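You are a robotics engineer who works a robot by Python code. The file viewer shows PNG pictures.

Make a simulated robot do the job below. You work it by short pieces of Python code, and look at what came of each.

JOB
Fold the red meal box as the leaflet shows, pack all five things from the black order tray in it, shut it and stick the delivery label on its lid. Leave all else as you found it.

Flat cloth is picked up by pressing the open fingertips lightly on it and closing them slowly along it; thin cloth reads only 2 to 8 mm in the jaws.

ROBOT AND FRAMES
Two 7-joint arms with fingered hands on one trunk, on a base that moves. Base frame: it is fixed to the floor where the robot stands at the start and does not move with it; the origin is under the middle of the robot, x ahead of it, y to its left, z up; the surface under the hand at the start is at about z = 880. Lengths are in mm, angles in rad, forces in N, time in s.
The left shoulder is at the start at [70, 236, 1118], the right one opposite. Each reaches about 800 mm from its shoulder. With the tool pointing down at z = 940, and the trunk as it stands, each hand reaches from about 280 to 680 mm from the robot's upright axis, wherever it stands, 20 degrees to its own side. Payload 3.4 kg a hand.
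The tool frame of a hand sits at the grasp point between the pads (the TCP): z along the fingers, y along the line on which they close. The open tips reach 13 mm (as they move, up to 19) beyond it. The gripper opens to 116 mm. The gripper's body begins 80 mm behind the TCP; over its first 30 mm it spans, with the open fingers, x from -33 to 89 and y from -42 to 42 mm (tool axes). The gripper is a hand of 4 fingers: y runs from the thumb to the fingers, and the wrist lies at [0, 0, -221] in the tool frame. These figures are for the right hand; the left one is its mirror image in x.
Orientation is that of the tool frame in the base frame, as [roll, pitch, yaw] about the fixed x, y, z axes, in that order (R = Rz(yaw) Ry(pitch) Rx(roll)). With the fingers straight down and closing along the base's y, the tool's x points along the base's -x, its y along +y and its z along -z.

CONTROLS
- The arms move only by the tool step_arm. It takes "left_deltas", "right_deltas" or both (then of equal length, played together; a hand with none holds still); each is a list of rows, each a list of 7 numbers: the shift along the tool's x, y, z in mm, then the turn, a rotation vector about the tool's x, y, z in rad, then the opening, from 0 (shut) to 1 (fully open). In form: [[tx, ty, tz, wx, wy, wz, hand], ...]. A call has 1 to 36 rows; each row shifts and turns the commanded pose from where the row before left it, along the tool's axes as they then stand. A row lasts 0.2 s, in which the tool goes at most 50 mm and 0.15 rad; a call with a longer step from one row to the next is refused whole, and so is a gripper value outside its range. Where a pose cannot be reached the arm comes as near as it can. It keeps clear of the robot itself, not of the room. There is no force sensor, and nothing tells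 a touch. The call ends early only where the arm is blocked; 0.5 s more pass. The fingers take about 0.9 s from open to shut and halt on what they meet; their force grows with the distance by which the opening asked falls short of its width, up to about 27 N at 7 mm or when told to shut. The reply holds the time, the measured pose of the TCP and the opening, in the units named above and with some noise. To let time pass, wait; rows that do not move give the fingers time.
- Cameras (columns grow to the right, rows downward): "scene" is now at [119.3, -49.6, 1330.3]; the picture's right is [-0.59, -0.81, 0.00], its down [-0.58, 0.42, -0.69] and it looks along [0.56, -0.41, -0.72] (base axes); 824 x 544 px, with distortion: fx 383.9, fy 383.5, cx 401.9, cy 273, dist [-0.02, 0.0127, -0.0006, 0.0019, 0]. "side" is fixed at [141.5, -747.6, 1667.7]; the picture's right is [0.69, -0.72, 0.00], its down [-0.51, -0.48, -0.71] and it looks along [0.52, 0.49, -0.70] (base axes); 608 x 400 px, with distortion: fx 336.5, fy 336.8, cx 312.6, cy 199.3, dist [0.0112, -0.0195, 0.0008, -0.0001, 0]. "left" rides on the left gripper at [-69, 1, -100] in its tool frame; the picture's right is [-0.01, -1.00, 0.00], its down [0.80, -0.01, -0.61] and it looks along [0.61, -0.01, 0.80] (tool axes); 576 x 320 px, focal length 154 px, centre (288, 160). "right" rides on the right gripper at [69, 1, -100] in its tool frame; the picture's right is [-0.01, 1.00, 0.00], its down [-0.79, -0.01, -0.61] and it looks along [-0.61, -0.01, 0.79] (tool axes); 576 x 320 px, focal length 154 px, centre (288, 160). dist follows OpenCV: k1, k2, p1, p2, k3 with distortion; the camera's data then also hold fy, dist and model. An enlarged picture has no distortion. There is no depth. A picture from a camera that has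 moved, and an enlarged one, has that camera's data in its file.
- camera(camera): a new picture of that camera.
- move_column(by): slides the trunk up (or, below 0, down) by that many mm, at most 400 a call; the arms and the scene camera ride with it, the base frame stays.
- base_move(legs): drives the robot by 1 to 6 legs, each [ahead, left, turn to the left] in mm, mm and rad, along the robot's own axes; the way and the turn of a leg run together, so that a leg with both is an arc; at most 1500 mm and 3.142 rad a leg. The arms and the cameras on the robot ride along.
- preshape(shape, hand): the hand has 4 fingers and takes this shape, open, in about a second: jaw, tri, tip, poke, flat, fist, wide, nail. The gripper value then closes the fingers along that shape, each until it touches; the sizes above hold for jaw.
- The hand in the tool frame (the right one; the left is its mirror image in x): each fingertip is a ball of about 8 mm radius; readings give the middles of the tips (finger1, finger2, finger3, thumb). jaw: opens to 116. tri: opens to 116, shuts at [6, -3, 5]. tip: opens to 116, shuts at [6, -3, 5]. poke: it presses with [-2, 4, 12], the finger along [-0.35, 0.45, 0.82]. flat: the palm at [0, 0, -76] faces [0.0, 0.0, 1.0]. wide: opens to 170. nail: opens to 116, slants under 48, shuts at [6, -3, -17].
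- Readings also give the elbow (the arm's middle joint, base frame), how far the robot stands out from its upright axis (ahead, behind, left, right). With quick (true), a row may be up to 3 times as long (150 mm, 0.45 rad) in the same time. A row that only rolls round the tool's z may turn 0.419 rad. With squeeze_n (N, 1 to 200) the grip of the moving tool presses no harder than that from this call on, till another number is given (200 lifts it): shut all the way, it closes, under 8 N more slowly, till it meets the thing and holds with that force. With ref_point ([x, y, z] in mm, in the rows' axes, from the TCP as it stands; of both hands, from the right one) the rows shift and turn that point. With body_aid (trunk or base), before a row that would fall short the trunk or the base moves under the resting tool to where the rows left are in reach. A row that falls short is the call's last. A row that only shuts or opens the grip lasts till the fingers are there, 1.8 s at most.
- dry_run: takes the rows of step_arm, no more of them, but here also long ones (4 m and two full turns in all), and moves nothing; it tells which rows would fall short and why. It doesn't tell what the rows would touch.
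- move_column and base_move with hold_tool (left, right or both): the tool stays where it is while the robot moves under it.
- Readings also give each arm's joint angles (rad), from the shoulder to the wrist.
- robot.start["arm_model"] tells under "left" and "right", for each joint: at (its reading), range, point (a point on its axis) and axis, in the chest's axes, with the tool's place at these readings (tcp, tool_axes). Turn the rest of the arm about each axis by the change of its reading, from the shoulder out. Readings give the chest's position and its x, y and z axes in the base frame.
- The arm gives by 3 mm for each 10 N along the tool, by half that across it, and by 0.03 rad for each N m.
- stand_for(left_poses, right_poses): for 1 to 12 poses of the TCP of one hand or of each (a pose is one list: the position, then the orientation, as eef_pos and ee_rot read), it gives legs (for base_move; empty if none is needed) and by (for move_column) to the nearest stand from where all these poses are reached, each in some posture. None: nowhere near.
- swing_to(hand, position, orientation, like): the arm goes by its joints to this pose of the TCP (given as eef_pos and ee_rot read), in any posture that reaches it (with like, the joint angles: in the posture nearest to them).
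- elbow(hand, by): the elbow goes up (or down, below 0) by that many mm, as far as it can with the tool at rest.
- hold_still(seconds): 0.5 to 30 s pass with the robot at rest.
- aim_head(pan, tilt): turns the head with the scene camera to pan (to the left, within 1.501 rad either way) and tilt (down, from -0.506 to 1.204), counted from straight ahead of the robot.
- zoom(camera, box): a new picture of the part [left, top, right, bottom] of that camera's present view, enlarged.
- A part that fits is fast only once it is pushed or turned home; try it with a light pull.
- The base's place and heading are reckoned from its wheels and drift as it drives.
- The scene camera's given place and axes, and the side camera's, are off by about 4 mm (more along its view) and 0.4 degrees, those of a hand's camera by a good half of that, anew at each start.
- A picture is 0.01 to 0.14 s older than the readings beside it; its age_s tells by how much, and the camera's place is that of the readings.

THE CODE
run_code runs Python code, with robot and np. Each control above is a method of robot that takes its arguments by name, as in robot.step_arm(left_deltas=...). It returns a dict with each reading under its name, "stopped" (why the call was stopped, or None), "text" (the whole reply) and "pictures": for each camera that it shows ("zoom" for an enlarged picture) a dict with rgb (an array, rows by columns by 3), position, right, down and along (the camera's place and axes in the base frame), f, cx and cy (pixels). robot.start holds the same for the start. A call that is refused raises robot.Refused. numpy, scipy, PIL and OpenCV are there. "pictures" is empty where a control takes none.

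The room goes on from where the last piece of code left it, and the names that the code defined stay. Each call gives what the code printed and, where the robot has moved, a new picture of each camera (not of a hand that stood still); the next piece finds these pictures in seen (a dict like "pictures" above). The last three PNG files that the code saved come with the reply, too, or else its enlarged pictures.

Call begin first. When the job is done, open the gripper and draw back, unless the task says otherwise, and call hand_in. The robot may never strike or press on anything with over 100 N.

Request:
begin()

```text
The code runs in /workdir/runs/start0.
time_s: 0.0
left_eef_pos: [502.6, -12.9, 1121.5]
left_ee_rot: [3.139, -0.002, 3.141]
left_width: 116.1
left_shape: jaw
left_fingertips: [[-18.2, 66.6, 5.4], [19.7, 66.8, 4.7], [19.3, -66.8, 4.8], [-18.5, -66.2, 5.6]]
left_joint angles: [1.911, -0.01, -1.293, 0.911, -1.454, 1.988, -0.576]
left_elbow: [327.8, 207.7, 1216.4]
right_eef_pos: [334.0, -310.6, 1158.1]
right_ee_rot: [3.139, -0.002, -3.14]
right_width: 115.9
right_shape: jaw
right_fingertips: [[19.4, 65.8, 5.1], [-18.8, 65.7, 4.5], [-19.0, -66.7, 5.2], [18.9, -66.5, 4.4]]
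right_joint angles: [2.824, 1.175, -2.11, 1.925, -0.92, 2.012, 2.342]
right_elbow: [126.7, -479.5, 1237.9]
trunk travel left (down, up): [-625.0, 315.0]
robot x, y, heading: [-1.9, 0.9, -0.002]
stands out: [598.0, 263.0, 293.0, 552.0]
chest position: [1.6, -0.9, 1117.8]
chest axes: [[1.0, 0.0, -0.0025], [0.0, 1.0, 0.0014], [0.0025, -0.0014, 1.0]]
head pan, tilt: [-0.627, 0.801]
at 0 s; pictures: scene, right, left, side
```

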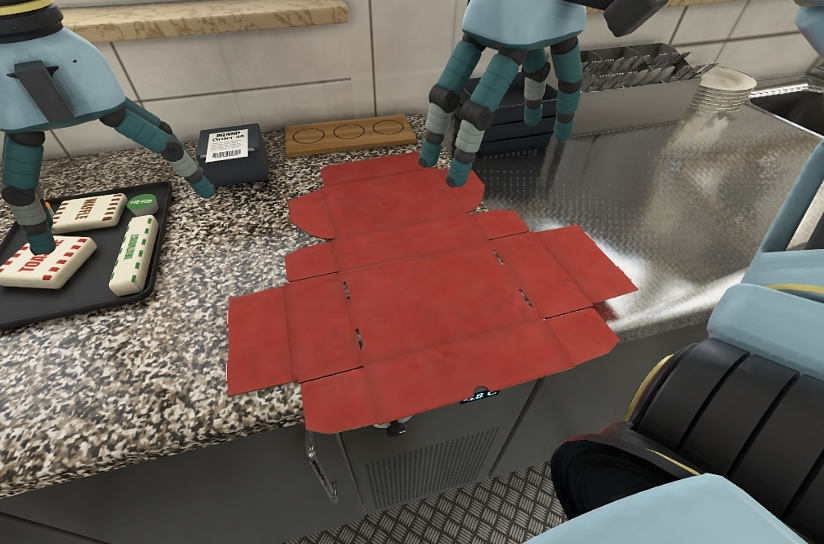

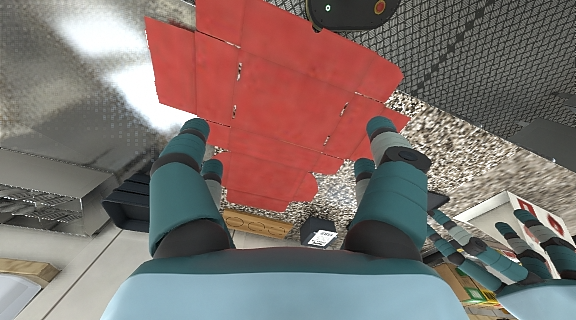

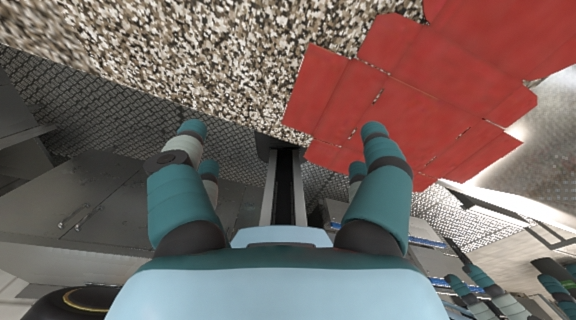

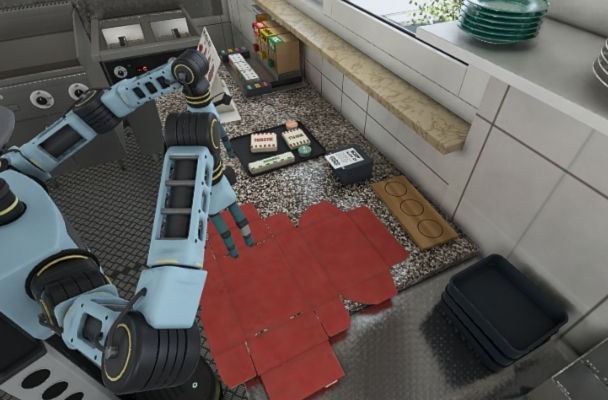

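```python
import numpy as np
from PIL import Image
print(robot.start.keys())
print(robot.start["arm_model"])
r=robot.aim_head(pan=0.45,tilt=0.55)
print(r['text'])
print(r['pictures'].keys())
```

```text
dict_keys(['stopped', 'text', 'time_s', 'left_eef_pos', 'left_ee_rot', 'left_width', 'left_shape', 'left_fingertips', 'left_joint angles', 'left_elbow', 'right_eef_pos', 'right_ee_rot', 'right_width', 'right_shape', 'right_fingertips', 'right_joint angles', 'right_elbow', 'trunk travel left (down, up)', 'robot x, y, heading', 'stands out', 'chest position', 'chest axes', 'head pan, tilt', 'pictures', 'arm_model'])
{'left': {'at': [1.91148, -0.01134, -1.29259, 0.91019, -1.45403, 1.98828, -0.57666], 'range': [[-1.15192, 2.96706], [-0.40143, 2.56563], [-2.56563, 2.56563], [0.03491, 2.51327], [-2.86234, 2.86234], [-2.00713, 2.00713], [-3.00197, 3.00197]], 'point': [[67.2, 170.8, 0.0], [67.2, 237.7, -0.1], [144.5, 236.8, 27.5], [321.8, 207.2, 99.3], [393.2, 149.5, 142.1], [495.7, -8.5, 226.5], [495.9, -8.6, 171.5]], 'axis': [[0.0, -1.0, 0.0014], [-0.3365, 0.0013, 0.9417], [-0.9416, 0.0108, -0.3365], [0.3207, -0.2759, -0.9061], [-0.4967, 0.7656, -0.4089], [0.8384, 0.5451, 0.0022], [-0.0039, 0.0019, 1.0]], 'slides': [False, False, False, False, False, False, False], 'tcp': [496.5, -9.0, 5.1], 'tool_axes': [[-1.0, 0.0001, -0.0039], [0.0001, 1.0, -0.0019], [0.0039, -0.0019, -1.0]]}, 'right': {'at': [2.82447, 1.17408, -2.11028, 1.9244, -0.91909, 2.01219, 2.34206], 'range': [[-1.15192, 2.96706], [-0.40143, 2.56563], [-2.56563, 2.56563], [0.03491, 2.51327], [-2.86234, 2.86234], [-2.00713, 2.00713], [-3.00197, 3.00197]], 'point': [[67.2, -167.6, 0.5], [67.2, -234.5, 0.6], [77.0, -310.1, 30.8], [121.0, -477.1, 118.5], [194.2, -437.3, 175.9], [327.7, -307.0, 264.3], [327.9, -307.1, 209.3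]], 'axis': [[0.0, -1.0, 0.0014], [0.9509, -0.0004, -0.3095], [0.1196, -0.9218, 0.3688], [-0.6692, 0.1995, 0.7158], [0.6466, 0.6311, 0.4286], [-0.6971, 0.717, -0.0041], [0.004, -0.0018, -1.0]], 'slides': [False, False, False, False, False, False, False], 'tcp': [328.6, -307.4, 42.9], 'tool_axes': [[-1.0, -0.0001, -0.004], [-0.0001, 1.0, -0.0018], [0.004, -0.0018, -1.0]]}}
time_s: 1.7
left_eef_pos: [502.4, -13.1, 1121.0]
left_ee_rot: [3.139, -0.002, 3.141]
left_width: 116.1
left_shape: jaw
left_fingertips: [[-18.2, 66.6, 5.4], [19.7, 66.8, 4.7], [19.3, -66.8, 4.8], [-18.5, -66.2, 5.6]]
left_joint angles: [1.911, -0.012, -1.293, 0.911, -1.454, 1.988, -0.576]
left_elbow: [327.8, 207.7, 1216.4]
right_eef_pos: [333.7, -310.7, 1158.4]
right_ee_rot: [3.139, -0.002, -3.14]
right_width: 115.9
right_shape: jaw
right_fingertips: [[19.4, 65.8, 5.1], [-18.8, 65.7, 4.5], [-19.0, -66.7, 5.2], [18.9, -66.5, 4.4]]
right_joint angles: [2.826, 1.175, -2.11, 1.923, -0.918, 2.014, 2.342]
right_elbow: [126.7, -479.5, 1237.9]
trunk travel left (down, up): [-625.0, 315.0]
robot x, y, heading: [-1.9, 0.9, -0.002]
stands out: [598.0, 263.0, 293.0, 552.0]
chest position: [1.6, -0.9, 1117.8]
chest axes: [[1.0, 0.0, -0.0025], [0.0, 1.0, 0.0014], [0.0025, -0.0014, 1.0]]
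head pan, tilt: [0.449, 0.548]
dict_keys([])
at 2 s; pictures: scene, side
```

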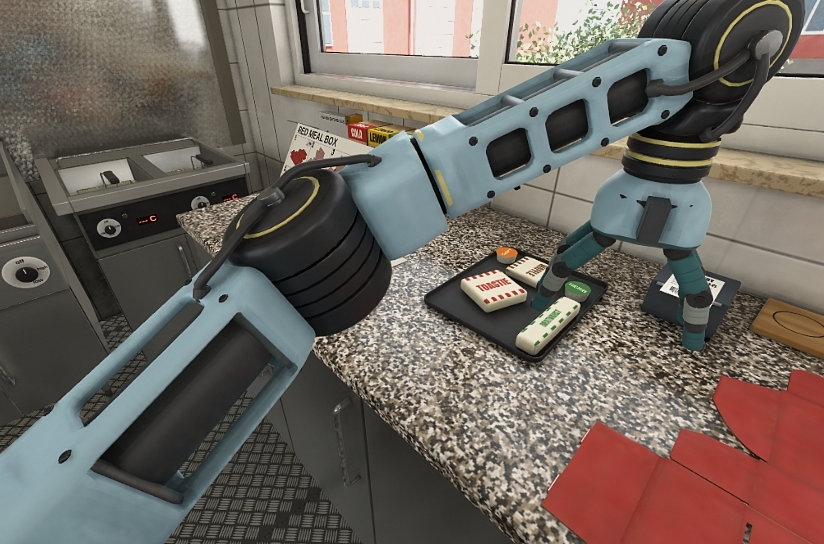

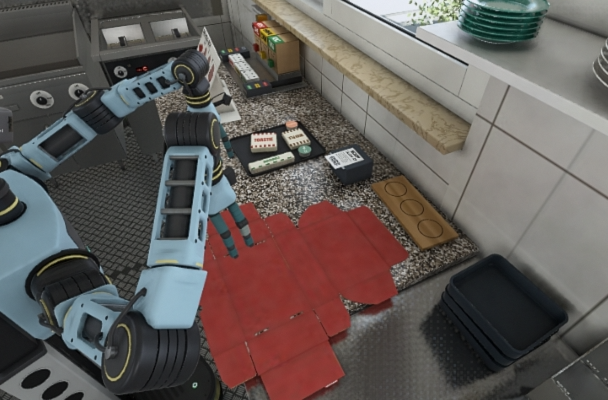

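```python
import numpy as np, cv2, json
from scipy.spatial.transform import Rotation as Rot
from PIL import Image, ImageDraw
np.set_printoptions(precision=1,suppress=True)
S={'r':r}
def upd(r):
    if 'left_eef_pos' in r: S['r']=r
    return r
def Rm(rpy): return Rot.from_euler('xyz',rpy).as_matrix()
def rpy(R): return Rot.from_matrix(R).as_euler('xyz')
def pose(h):
    r=S['r']; return np.array(r[h+'_eef_pos'],float), Rm(r[h+'_ee_rot'])
def show(r=None):
    r=r or S['r']
    for h in ('left','right'):
        print(h,r[h+'_eef_pos'],r[h+'_ee_rot'],'w',r[h+'_width'],r[h+'_shape'],'q',r[h+'_joint angles'],'el',r[h+'_elbow'])
    print('t',r['time_s'],'base',r['robot x, y, heading'],'chest',r['chest position'],'stopped',r['stopped'])
r=upd(robot.elbow(hand='left',by=-150)); show()
print(r['text'][:300])
p=robot.camera(camera='scene'); print({k:(v if k!='rgb' else v.shape) for k,v in p['pictures']['scene'].items()})
```

```text
left [502.4, -13.1, 1121.0] [3.139, -0.002, 3.141] w 116.1 jaw q [1.911, -0.012, -1.293, 0.911, -1.454, 1.988, -0.576] el [327.8, 207.7, 1216.4]
right [333.7, -310.7, 1158.4] [3.139, -0.002, -3.14] w 115.9 jaw q [2.826, 1.175, -2.11, 1.923, -0.918, 2.014, 2.342] el [126.7, -479.5, 1237.9]
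t 2.2 base [-1.9, 0.9, -0.002] chest [1.6, -0.8, 1117.8] stopped None
time_s: 2.2
left_eef_pos: [502.4, -13.1, 1121.0]
left_ee_rot: [3.139, -0.002, 3.141]
left_width: 116.1
left_shape: jaw
left_fingertips: [[-18.2, 66.6, 5.4], [19.7, 66.8, 4.7], [19.3, -66.8, 4.8], [-18.5, -66.2, 5.6]]
left_joint angles: [1.911, -0.012, -1.293, 0.911, -1.454, 1.988, -0.576]
left_elbow
{'position': array([ 135.3,   37.6, 1352.3]), 'right': array([ 0.4, -0.9, -0. ]), 'down': array([-0.5, -0.2, -0.9]), 'along': array([ 0.8,  0.4, -0.5]), 'f': 383.9, 'cx': 401.9, 'cy': 273.0, 'fy': 383.5, 'dist': array([-0.,  0., -0.,  0.,  0.]), 'model': 'radial', 'age_s': 0.029, 'rgb': (544, 824, 3)}
at 2 s; pictures: scene, side
```

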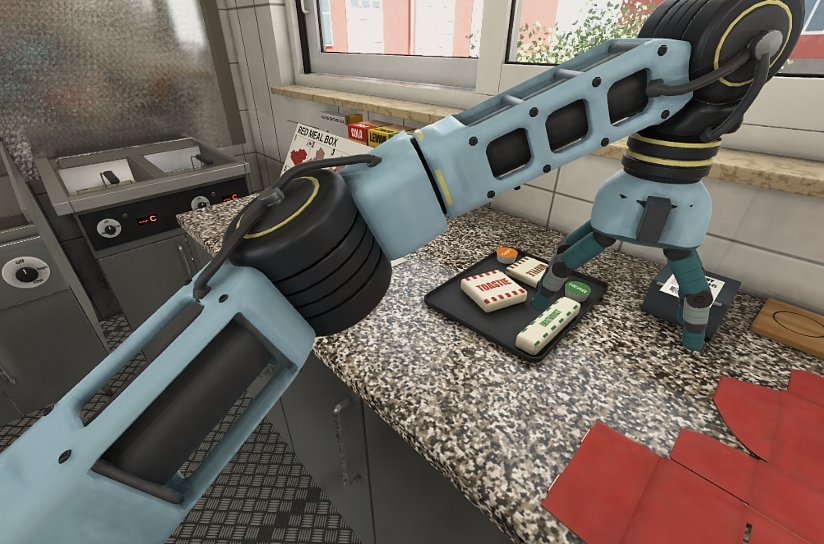

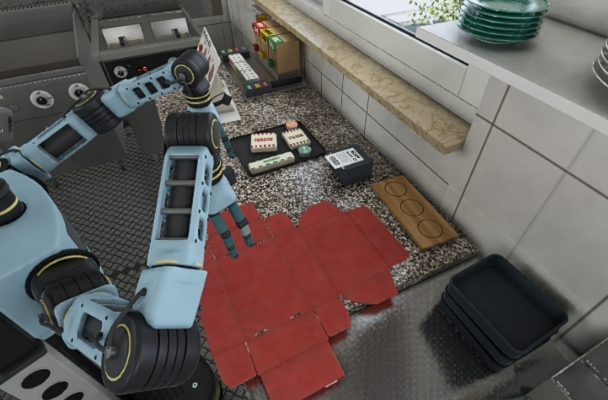

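```python
np.set_printoptions(precision=3,suppress=True)
G={'left':1.0,'right':1.0}
def Rz(a): return Rot.from_euler('z',a).as_matrix()
def Ry(a): return Rot.from_euler('y',a).as_matrix()
def Rx(a): return Rot.from_euler('x',a).as_matrix()
def Rv(v): return Rot.from_rotvec(v).as_matrix()
RD=np.diag([-1.,1,-1])
def unit(v):
    v=np.array(v,float); return v/np.linalg.norm(v)
def frame(z,y):
    z=unit(z); y=np.array(y,float); y=unit(y-z*(y@z)); return np.column_stack([np.cross(y,z),y,z])
def seg(p0,R0,g0,p1,R1,g1,n):
    rv=Rot.from_matrix(R0.T@R1).as_rotvec()
    return [(p0+(p1-p0)*k/n, R0@Rv(rv*k/n), g0+(g1-g0)*k/n) for k in range(1,n+1)]
def nsteps(p0,R0,p1,R1,v,w):
    a=np.linalg.norm(Rot.from_matrix(R0.T@R1).as_rotvec())
    return int(max(1,np.ceil(np.linalg.norm(p1-p0)/v-1e-6),np.ceil(a/w-1e-6)))
def rows_of(p,R,path):
    rows=[]
    for (p1,R1,g) in path:
        d=R.T@(p1-p); w=Rot.from_matrix(R.T@R1).as_rotvec()
        rows.append([float(x) for x in d]+[float(x) for x in w]+[float(min(1,max(0,g)))]); p,R=p1,R1
    return rows
def plan(wl,wr,v,w):
    # wl, wr: lists of (p,R,g) (None keeps); synchronised waypoint by waypoint
    W={'left':wl,'right':wr}; hs=[h for h in W if W[h]]
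    cur={h:(*pose(h),G[h]) for h in hs}; st=dict(cur); paths={h:[] for h in hs}
    for i in range(max(len(W[h]) for h in hs)):
        tg={}
        for h in hs:
            c=cur[h]
            t=W[h][i] if i<len(W[h]) else (None,None,None)
            t=list(t)+[None]*(3-len(t))
            tg[h]=(c[0] if t[0] is None else np.array(t[0],float), c[1] if t[1] is None else t[1], c[2] if t[2] is None else t[2])
        n=max(nsteps(cur[h][0],cur[h][1],tg[h][0],tg[h][1],v,w) for h in hs)
        for h in hs:
            paths[h]+=seg(*cur[h],*tg[h],n); cur[h]=tg[h]
    return {h:rows_of(st[h][0],st[h][1],paths[h]) for h in hs},cur
def go(left=None,right=None,v=40,w=0.13,quiet=False,**kw):
    if isinstance(left,tuple): left=[left]
    if isinstance(right,tuple): right=[right]
    rows,cur=plan(left,right,v,w)
    n=len(list(rows.values())[0])
    for i in range(0,n,36):
        a={h+'_deltas':rows[h][i:i+36] for h in rows}
        r=upd(robot.step_arm(**a,**kw))
        if r['stopped']:
            print('STOPPED',r['stopped']); break
    for h in rows:
        G[h]=cur[h][2]
        p,R=pose(h)
        if not quiet: print(h,'at',p,'err',p-cur[h][0],'rot err %.3f'%np.linalg.norm(Rot.from_matrix(R.T@cur[h][1]).as_rotvec()),'w',r[h+'_width'],'q',r[h+'_joint angles'])
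    return r
def dry(left=None,right=None):
    if isinstance(left,tuple): left=[left]
    if isinstance(right,tuple): right=[right]
    rows,cur=plan(left,right,1e4,3)
    r=robot.dry_run(**{h+'_deltas':rows[h] for h in rows}); print(r['text']); return r
def cam(c): return upd(robot.camera(camera=c))['pictures'][c]
def zoom(c,box): return upd(robot.zoom(camera=c,box=[int(b) for b in box]))['pictures']['zoom']
def KD(P):
    K=np.array([[P['f'],0,P['cx']],[0,P.get('fy',P['f']),P['cy']],[0,0,1.]]); D=np.array(P.get('dist',np.zeros(5)),float); return K,D
def ray(P,u,v):
    K,D=KD(P); x,y=cv2.undistortPoints(np.array([[[u,v]]],float),K,D)[0,0]
    return np.array(P['position'],float), unit(x*np.array(P['right'])+y*np.array(P['down'])+np.array(P['along']))
def onz(P,u,v,z):
    o,d=ray(P,u,v); return o+d*(z-o[2])/d[2]
def proj(P,X):
    X=np.atleast_2d(np.array(X,float))-P['position']; K,D=KD(P)
    Xc=np.column_stack([X@P['right'],X@P['down'],X@P['along']])
    return cv2.projectPoints(Xc,np.zeros(3),np.zeros(3),K,D)[0][:,0]
def tri(*obs):
    A=np.zeros((3,3));b=np.zeros(3);rs=[ray(*o) for o in obs]
    for o,d in rs: M=np.eye(3)-np.outer(d,d);A+=M;b+=M@o
    X=np.linalg.solve(A,b); return X,[round(float(np.linalg.norm(np.cross(X-o,d))),1) for o,d in rs]
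def save(a,name,s=1):
    if isinstance(a,dict): a=a['rgb']
    im=Image.fromarray(np.array(a,np.uint8))
    if s!=1: im=im.resize((int(im.width*s),int(im.height*s)),Image.BICUBIC)
    im.save(name+'.png')
dry(left=([400,150,1010],None))
```

```text
every row is in reach
left fingertips at the last pose, as now bent (base frame): [[417.0, 218.0, 1005.0], [379.0, 218.0, 1005.0], [379.0, 86.0, 1005.0], [417.0, 86.0, 1005.0]]
at 2 s; pictures: scene, side
```

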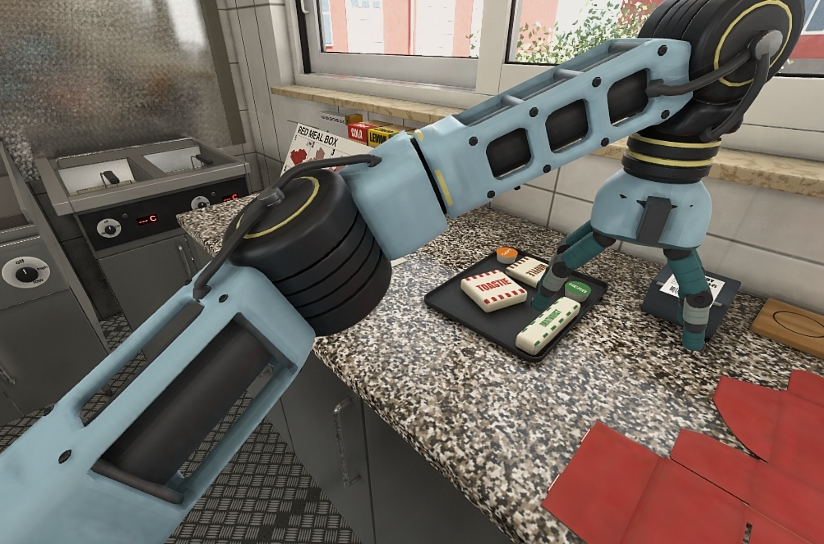

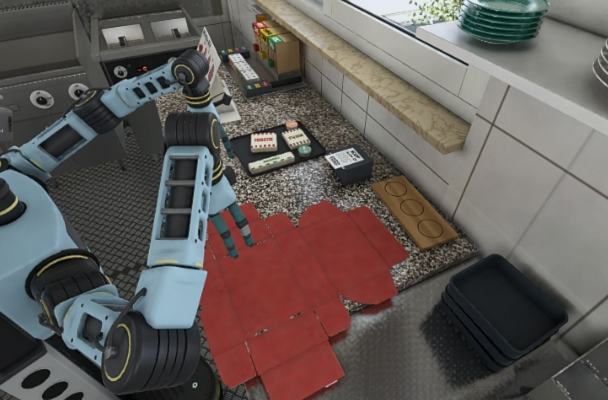

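```python
go(left=([470,-13,960],None))
P=cam('scene')
show()
```

```text
left at [469.9 -13.  960.2] err [-0.1  0.   0.2] rot err 0.000 w 116.1 q [1.696, 0.211, -1.532, 1.44, -1.457, 1.651, -0.335]
left [469.9, -13.0, 960.2] [3.139, -0.002, 3.141] w 116.1 jaw q [1.696, 0.211, -1.532, 1.44, -1.457, 1.651, -0.335] el [339.4, 263.9, 1154.6]
right [333.7, -310.7, 1158.4] [3.139, -0.002, -3.14] w 115.9 jaw q [2.824, 1.176, -2.11, 1.927, -0.92, 2.012, 2.342] el [126.7, -479.5, 1237.9]
t 4.3 base [-1.9, 0.9, -0.002] chest [3.0, -1.7, 1119.4] stopped None
at 4 s; pictures: scene, left, side
```

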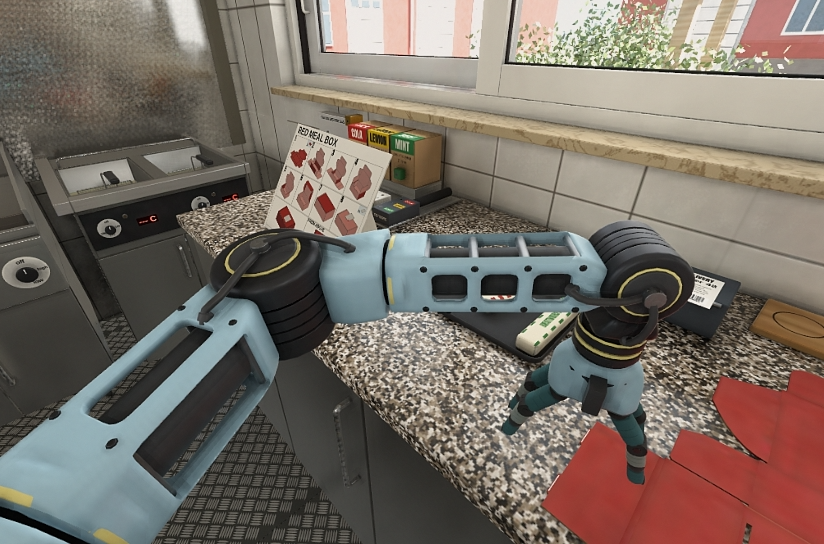

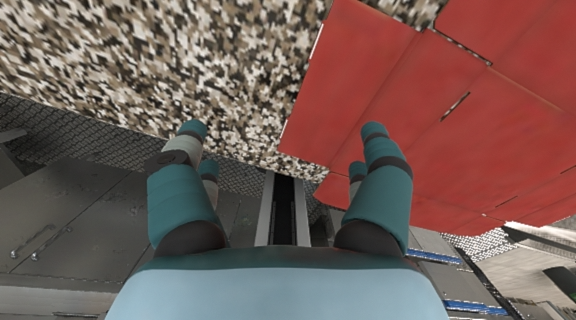

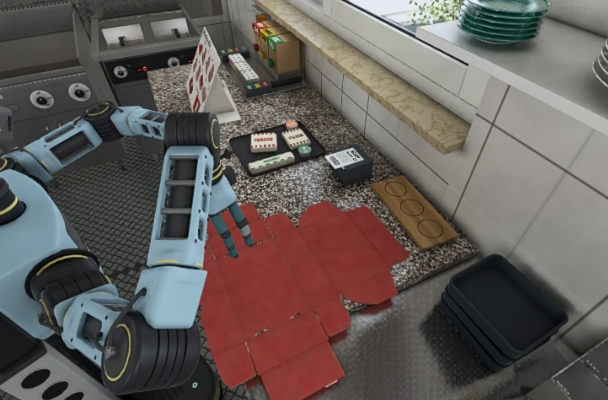

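```python
r=upd(robot.elbow(hand='left',by=-90)); show()
P=cam('scene')
Z=zoom('scene',[250,110,410,270]); print(Z['rgb'].shape); save(Z,'a',1.5)
Z=zoom('scene',[275,120,365,190]); save(Z,'b',1.5)
```

```text
left [468.9, -10.8, 961.5] [3.141, -0.004, 3.141] w 116.1 jaw q [1.356, 0.12, -1.091, 1.438, -1.864, 1.977, -0.365] el [340.1, 243.0, 1071.5]
right [333.7, -310.8, 1158.3] [3.139, -0.002, -3.14] w 115.9 jaw q [2.826, 1.171, -2.108, 1.918, -0.915, 2.016, 2.34] el [123.9, -478.8, 1235.0]
t 5.5 base [-1.9, 0.9, -0.002] chest [3.5, -1.3, 1115.6] stopped None
(543, 824, 3)
at 5 s; pictures: scene, side, a.png, b.png
```

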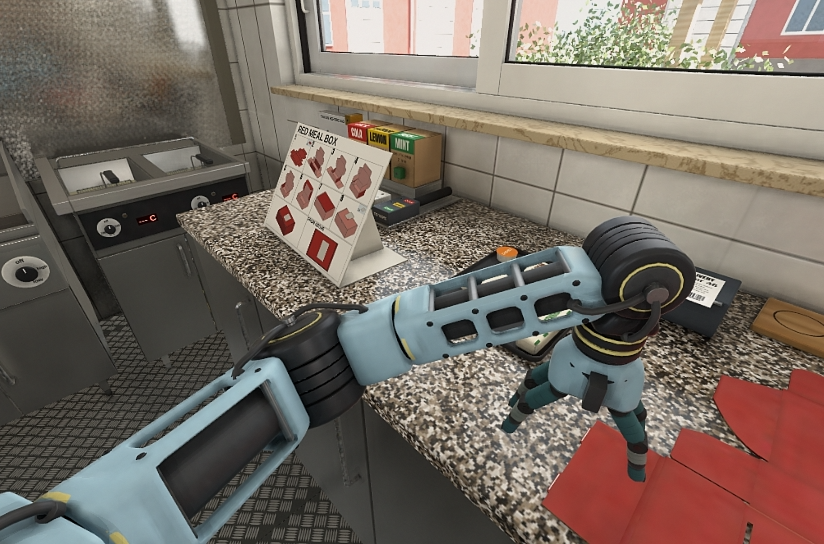

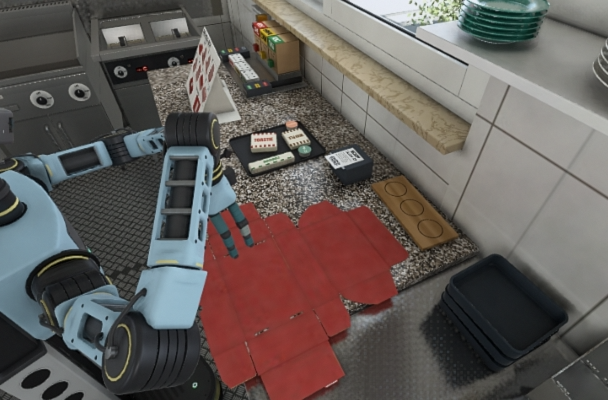

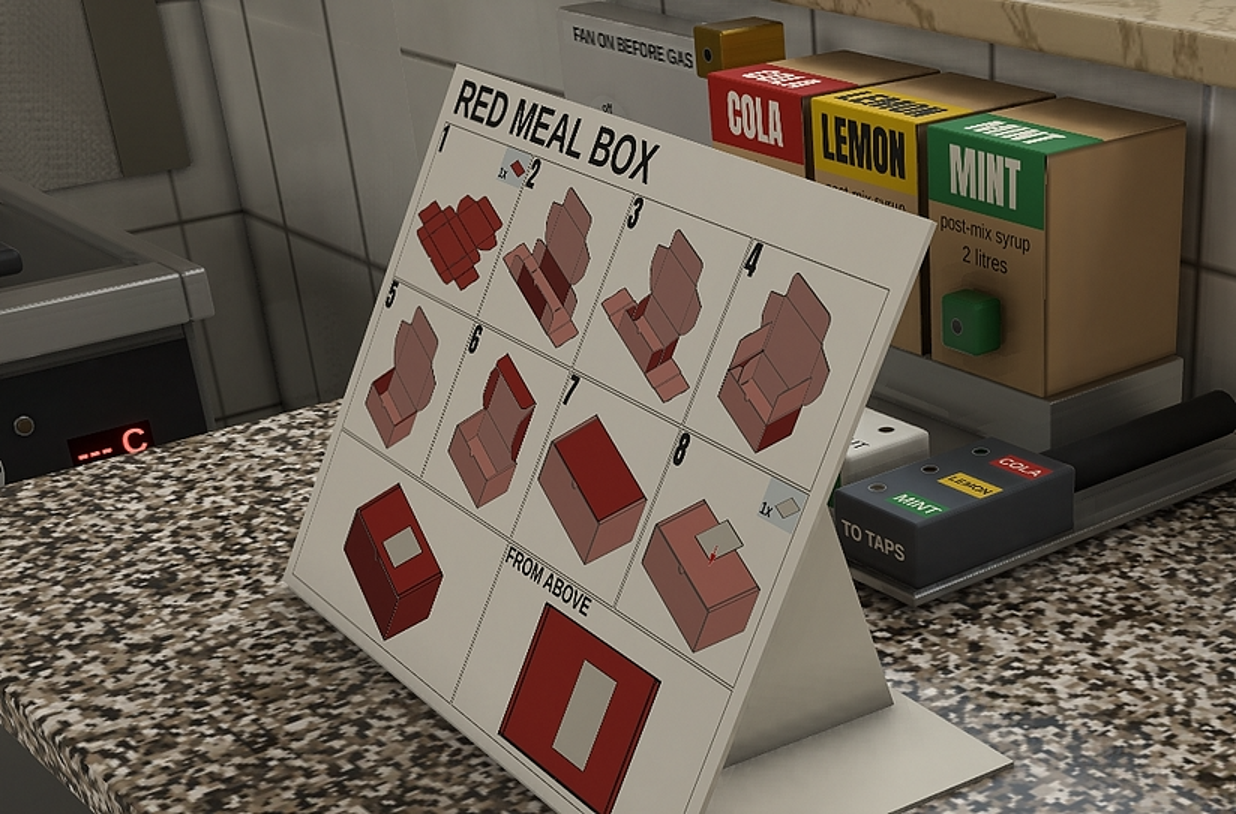

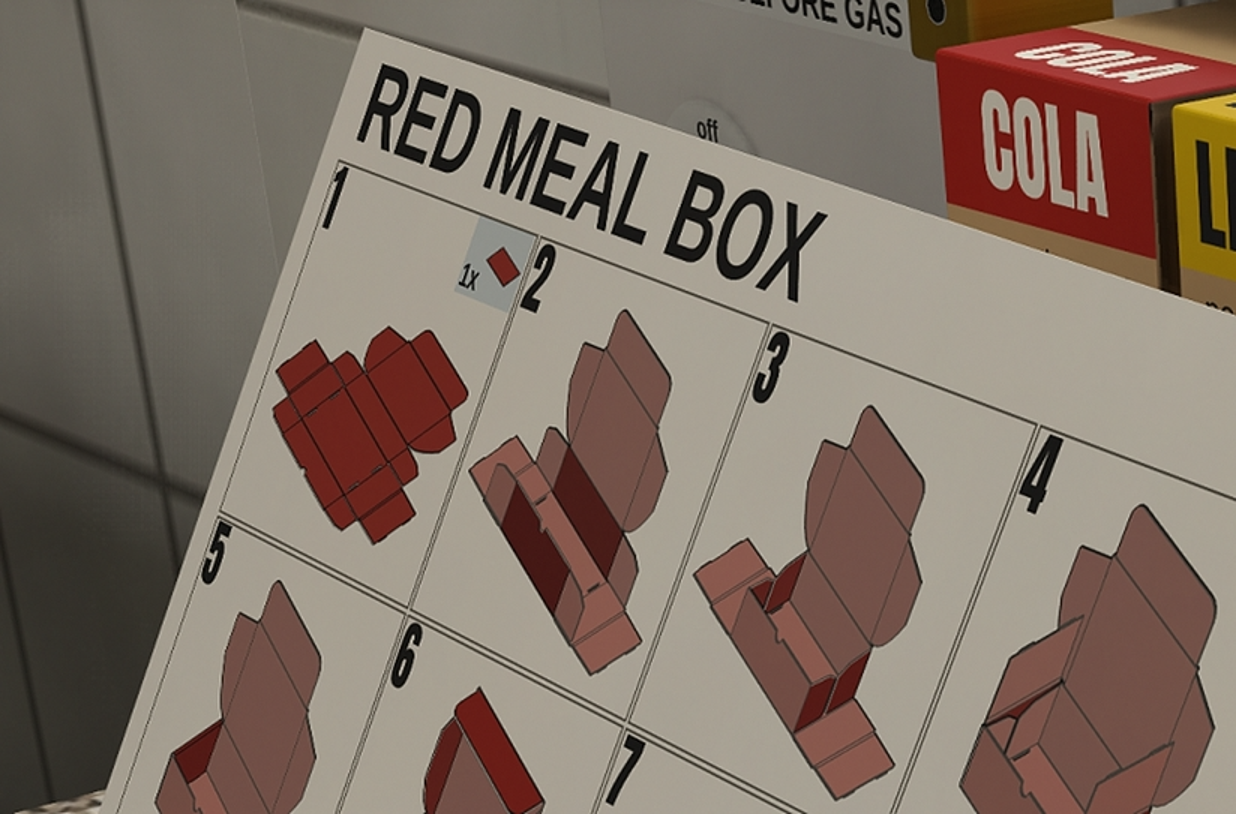

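```python
Z0=zoom('scene',[240,110,420,295]); save(Z0,'a',1.5)
Zs=[zoom('scene',[cx-68,cy-45,cx+68,cy+45]) for cx,cy in [(335,160),(325,205),(320,250)]]
print(Z0['f'],Zs[0]['f'])
```

```text
1118.6 2294.0
at 5 s; pictures: a.png
```

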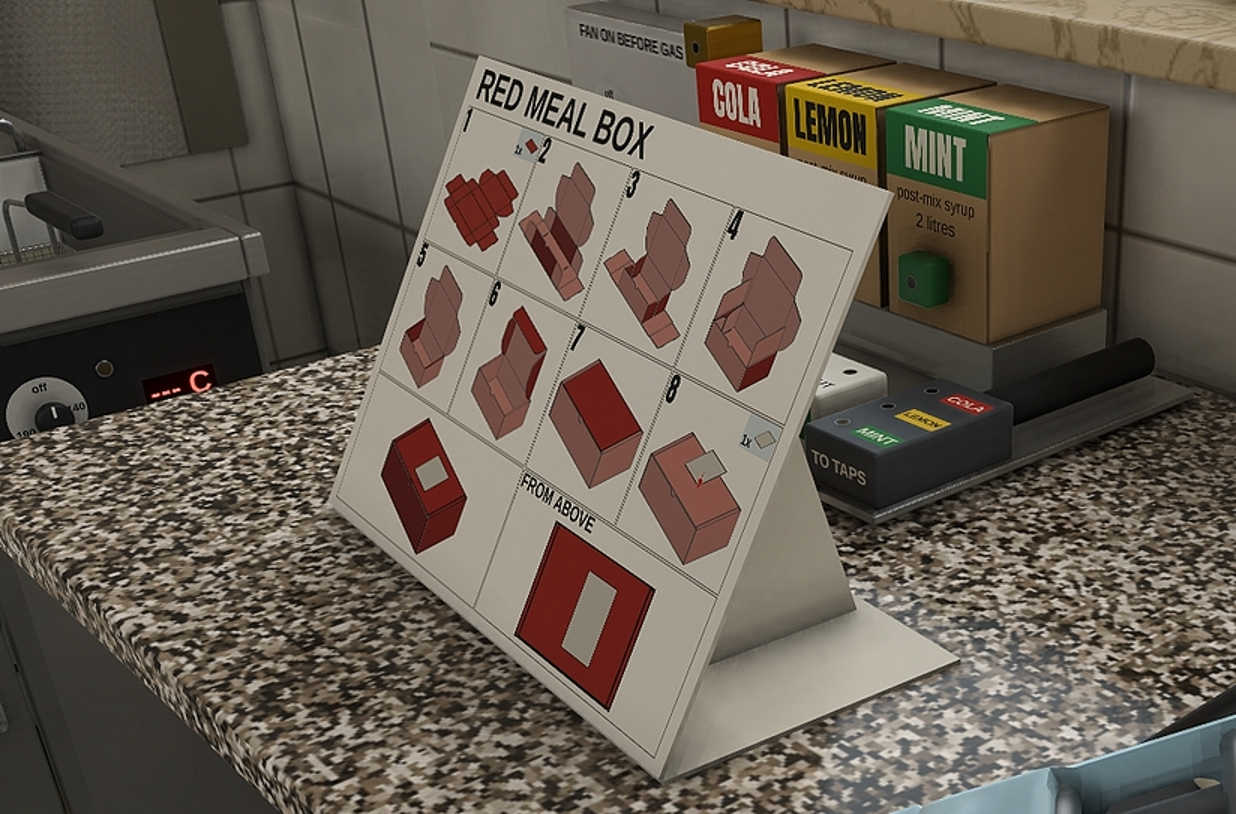

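```python
src=np.array([[480,56],[892,194],[660,780],[329,506]])/1.5
W,H=1680,1260
Hm=cv2.getPerspectiveTransform(np.float32([[0,0],[W,0],[W,H],[0,H]]),np.float32(src))
def Mcam(P):
    K,_=KD(P); return K@np.array([P['right'],P['down'],P['along']])
out=cv2.warpPerspective(Z0['rgb'],Hm,(W,H),flags=cv2.INTER_CUBIC|cv2.WARP_INVERSE_MAP)
for Z in Zs:
    H2=Mcam(Z)@np.linalg.inv(Mcam(Z0))@Hm
    o=cv2.warpPerspective(Z['rgb'],H2,(W,H),flags=cv2.INTER_CUBIC|cv2.WARP_INVERSE_MAP)
    m=cv2.warpPerspective(np.ones(Z['rgb'].shape[:2],np.uint8)*255,H2,(W,H),flags=cv2.WARP_INVERSE_MAP)
    m=cv2.erode(m,np.ones((9,9)))==255
    out[m]=o[m]
out=np.clip(out*1.35,0,255).astype(np.uint8)
save(out,'a')
save(out[130:880,:840],'b',1.7); save(out[130:880,840:],'c',1.7)
```

```text
at 5 s; pictures: a.png, b.png, c.png
```

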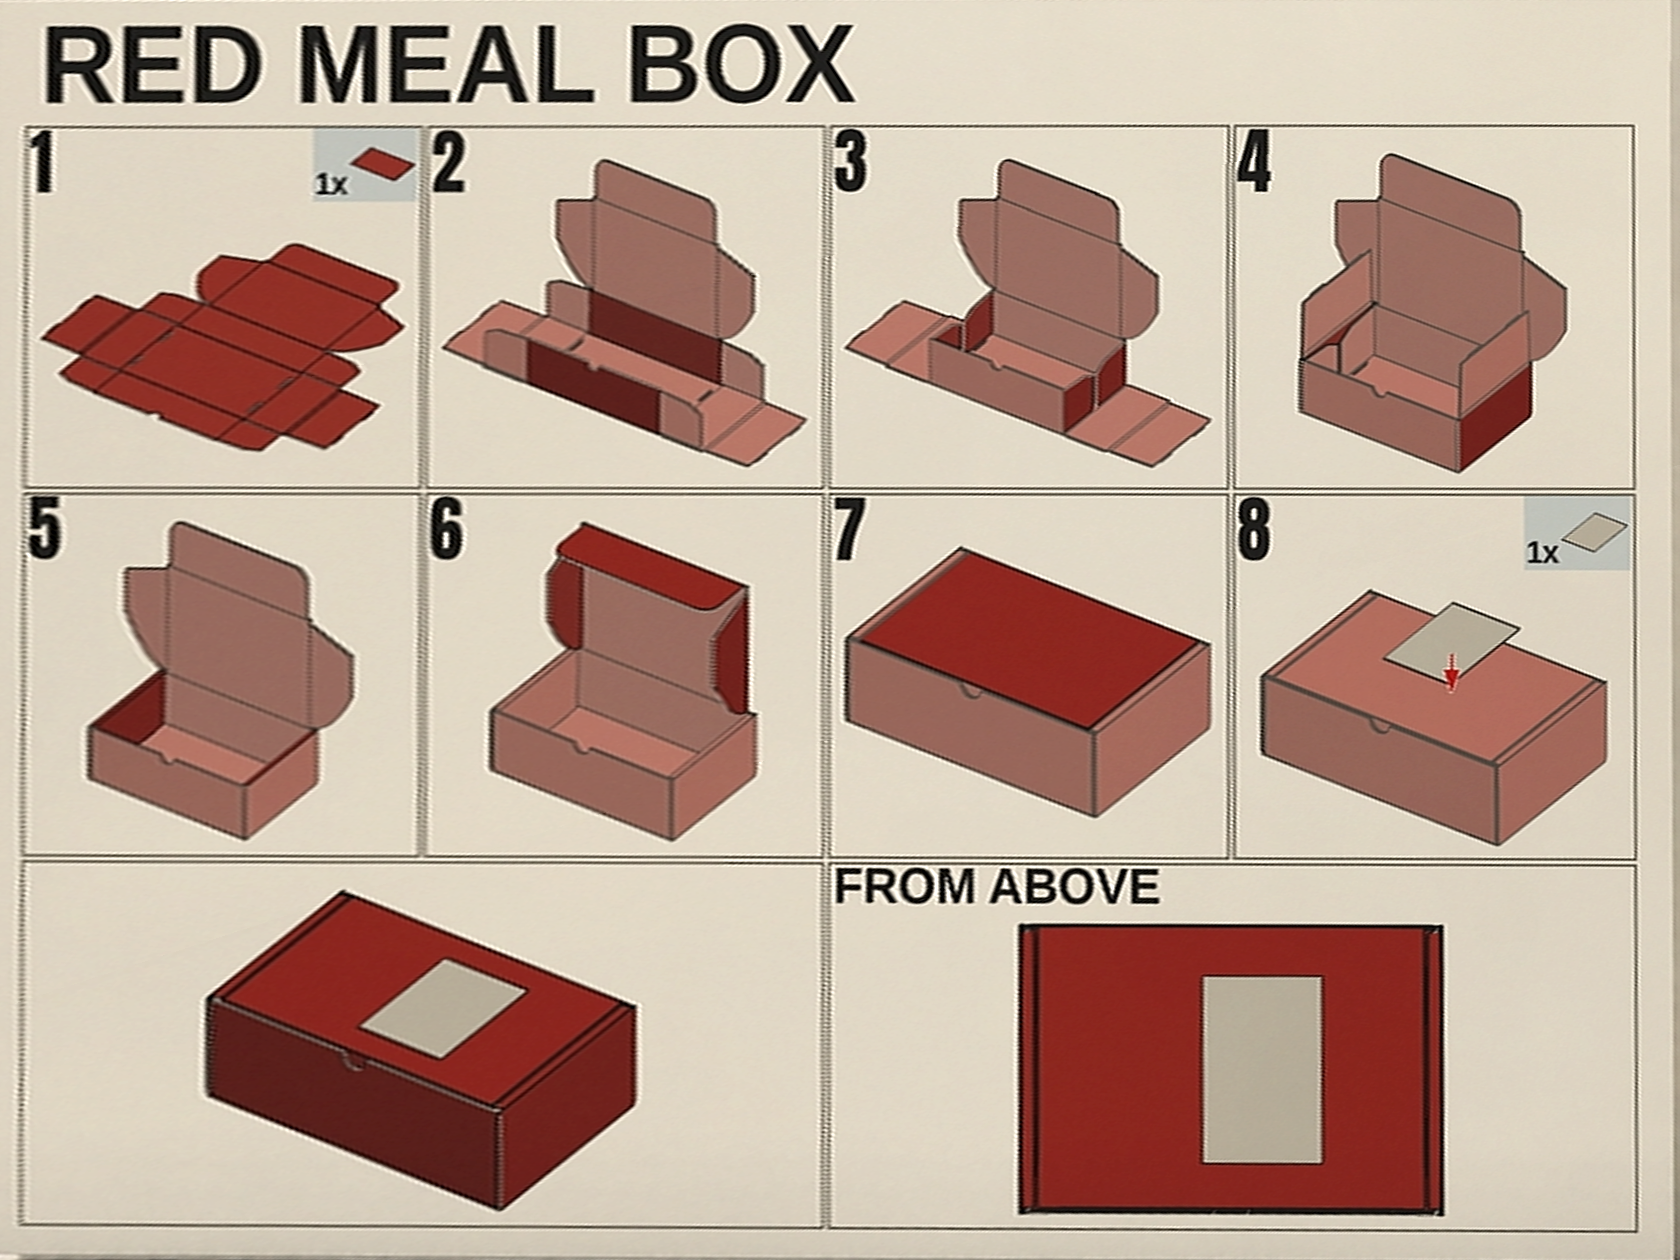

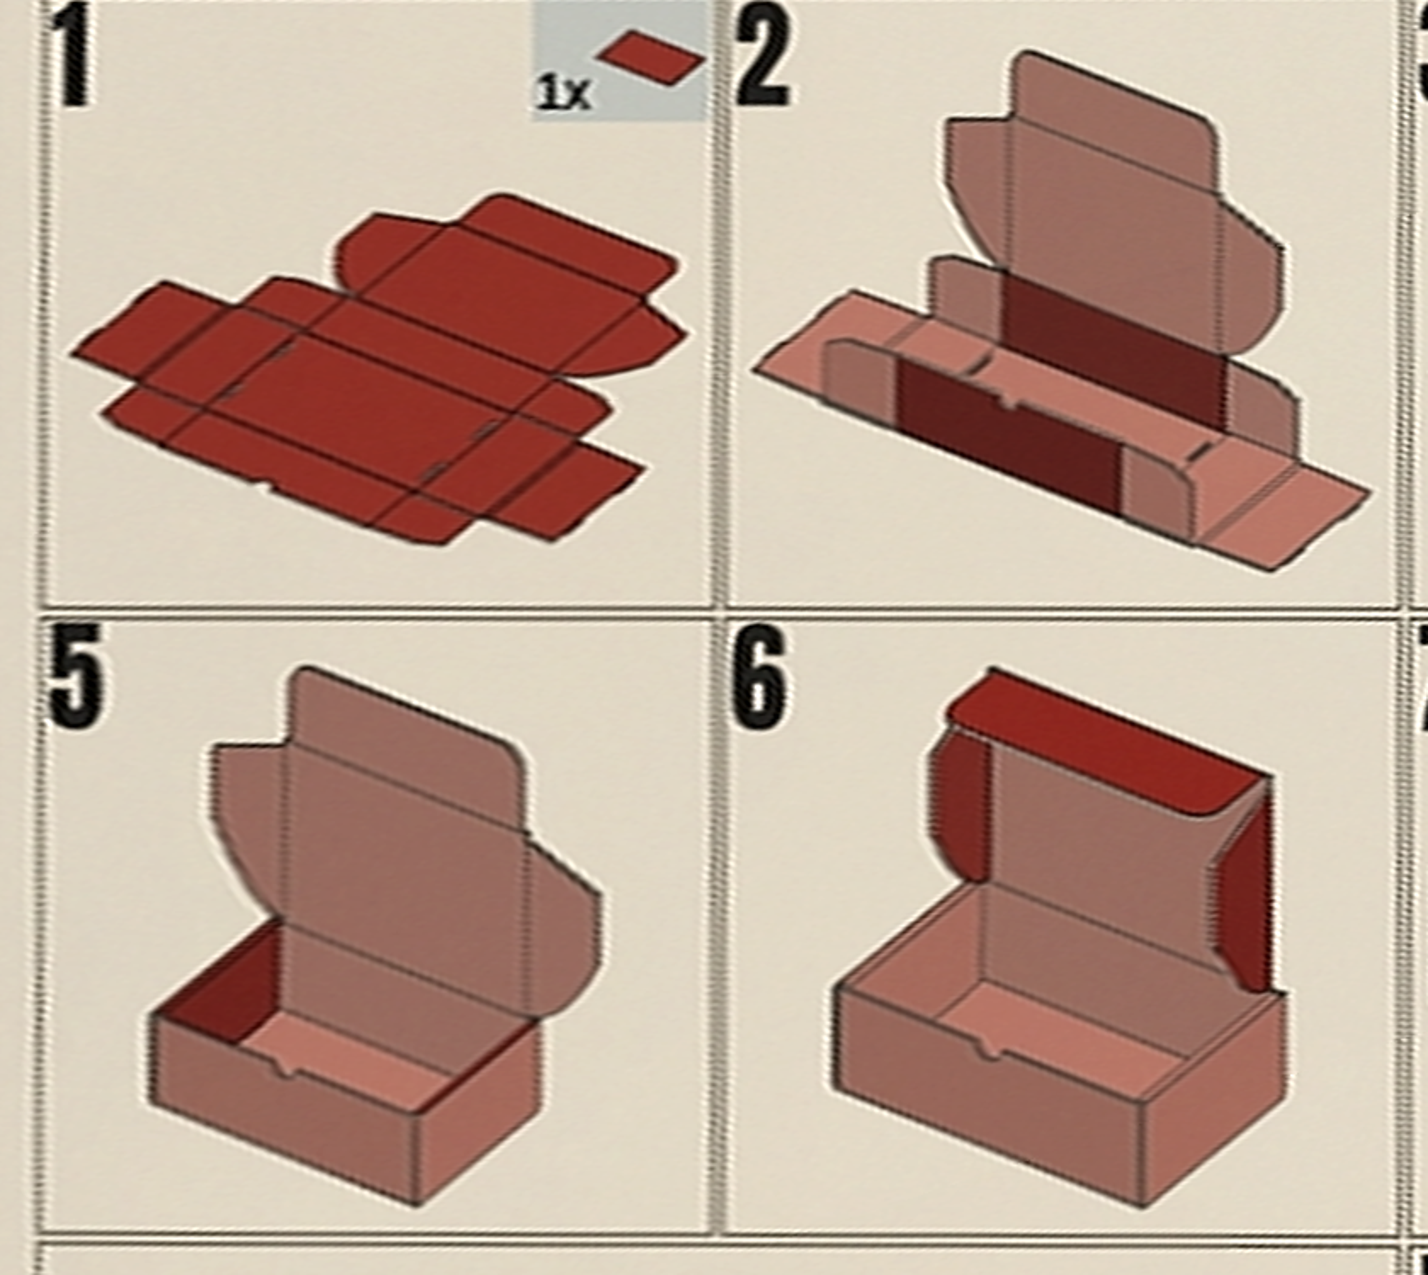

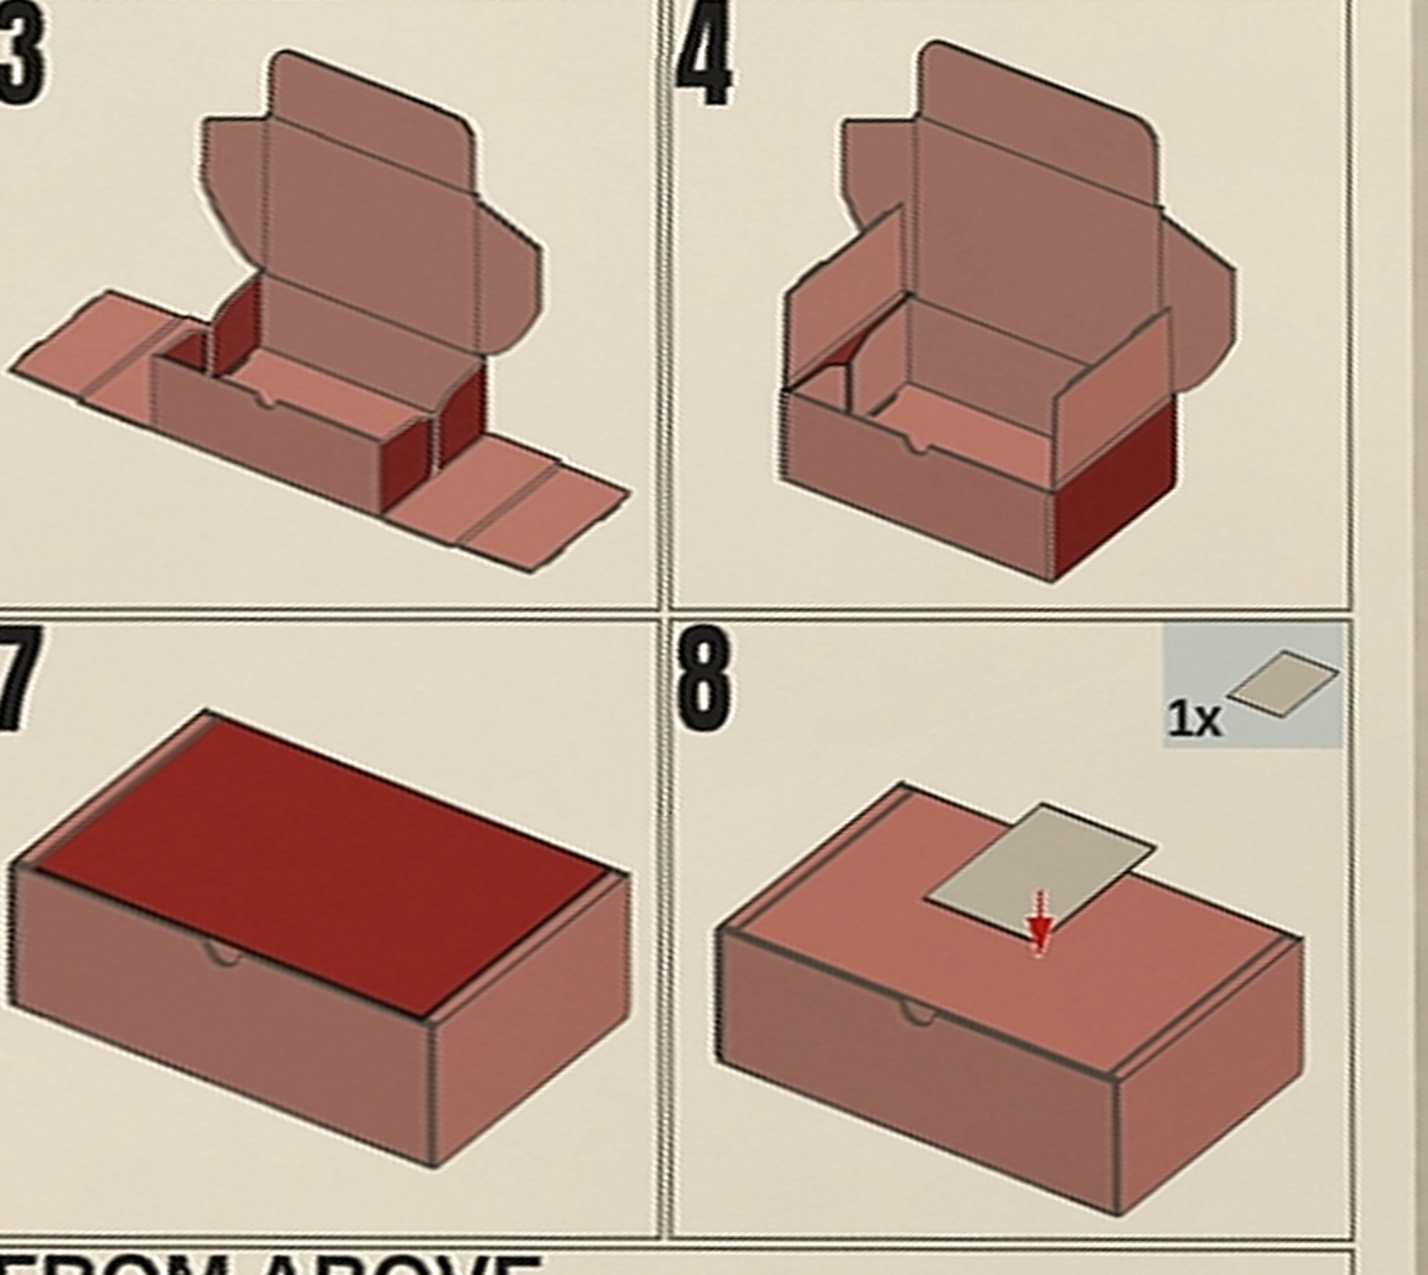

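```python
go(left=([420,220,1080],None))
upd(robot.aim_head(pan=-0.4,tilt=0.85))
P0=cam('scene'); PS=cam('side')
def ortho(P,z,c,ang,size,s=1.0):
    # picture: up = direction ang (from +x), centre c ; s px per mm
    W,H=int(size[0]*s),int(size[1]*s)
    up=np.array([np.cos(ang),np.sin(ang)]); rt=np.array([np.sin(ang),-np.cos(ang)])
    jj,ii=np.meshgrid(np.arange(W),np.arange(H))
    XY=np.array(c)[:2]+((jj-W/2)/s)[...,None]*rt+((H/2-ii)/s)[...,None]*up
    X=np.dstack([XY,np.full((H,W),z)])-P['position']
    d=X@P['along']; x=X@P['right']/d; y=X@P['down']/d
    K,D=KD(P); r2=x*x+y*y; k=1+D[0]*r2+D[1]*r2*r2+D[4]*r2**3
    xd=x*k+2*D[2]*x*y+D[3]*(r2+2*x*x); yd=y*k+D[2]*(r2+2*y*y)+2*D[3]*x*y
    u=K[0,0]*xd+K[0,2]; v=K[1,1]*yd+K[1,2]; u[d<=0]=-10
    return cv2.remap(P['rgb'],u.astype(np.float32),v.astype(np.float32),cv2.INTER_CUBIC)
save(ortho(P0,880,[520,-200],0,(1100,800),1.2),'a')
save(ortho(PS,880,[520,-200],0,(1100,800),1.2),'b')
```

```text
left at [ 420.2  219.6 1080.5] err [ 0.2 -0.4  0.5] rot err 0.003 w 116.1 q [1.957, 0.941, -1.45, 1.852, -1.216, 1.913, -0.585]
at 10 s; pictures: scene, left, side, a.png, b.png
```

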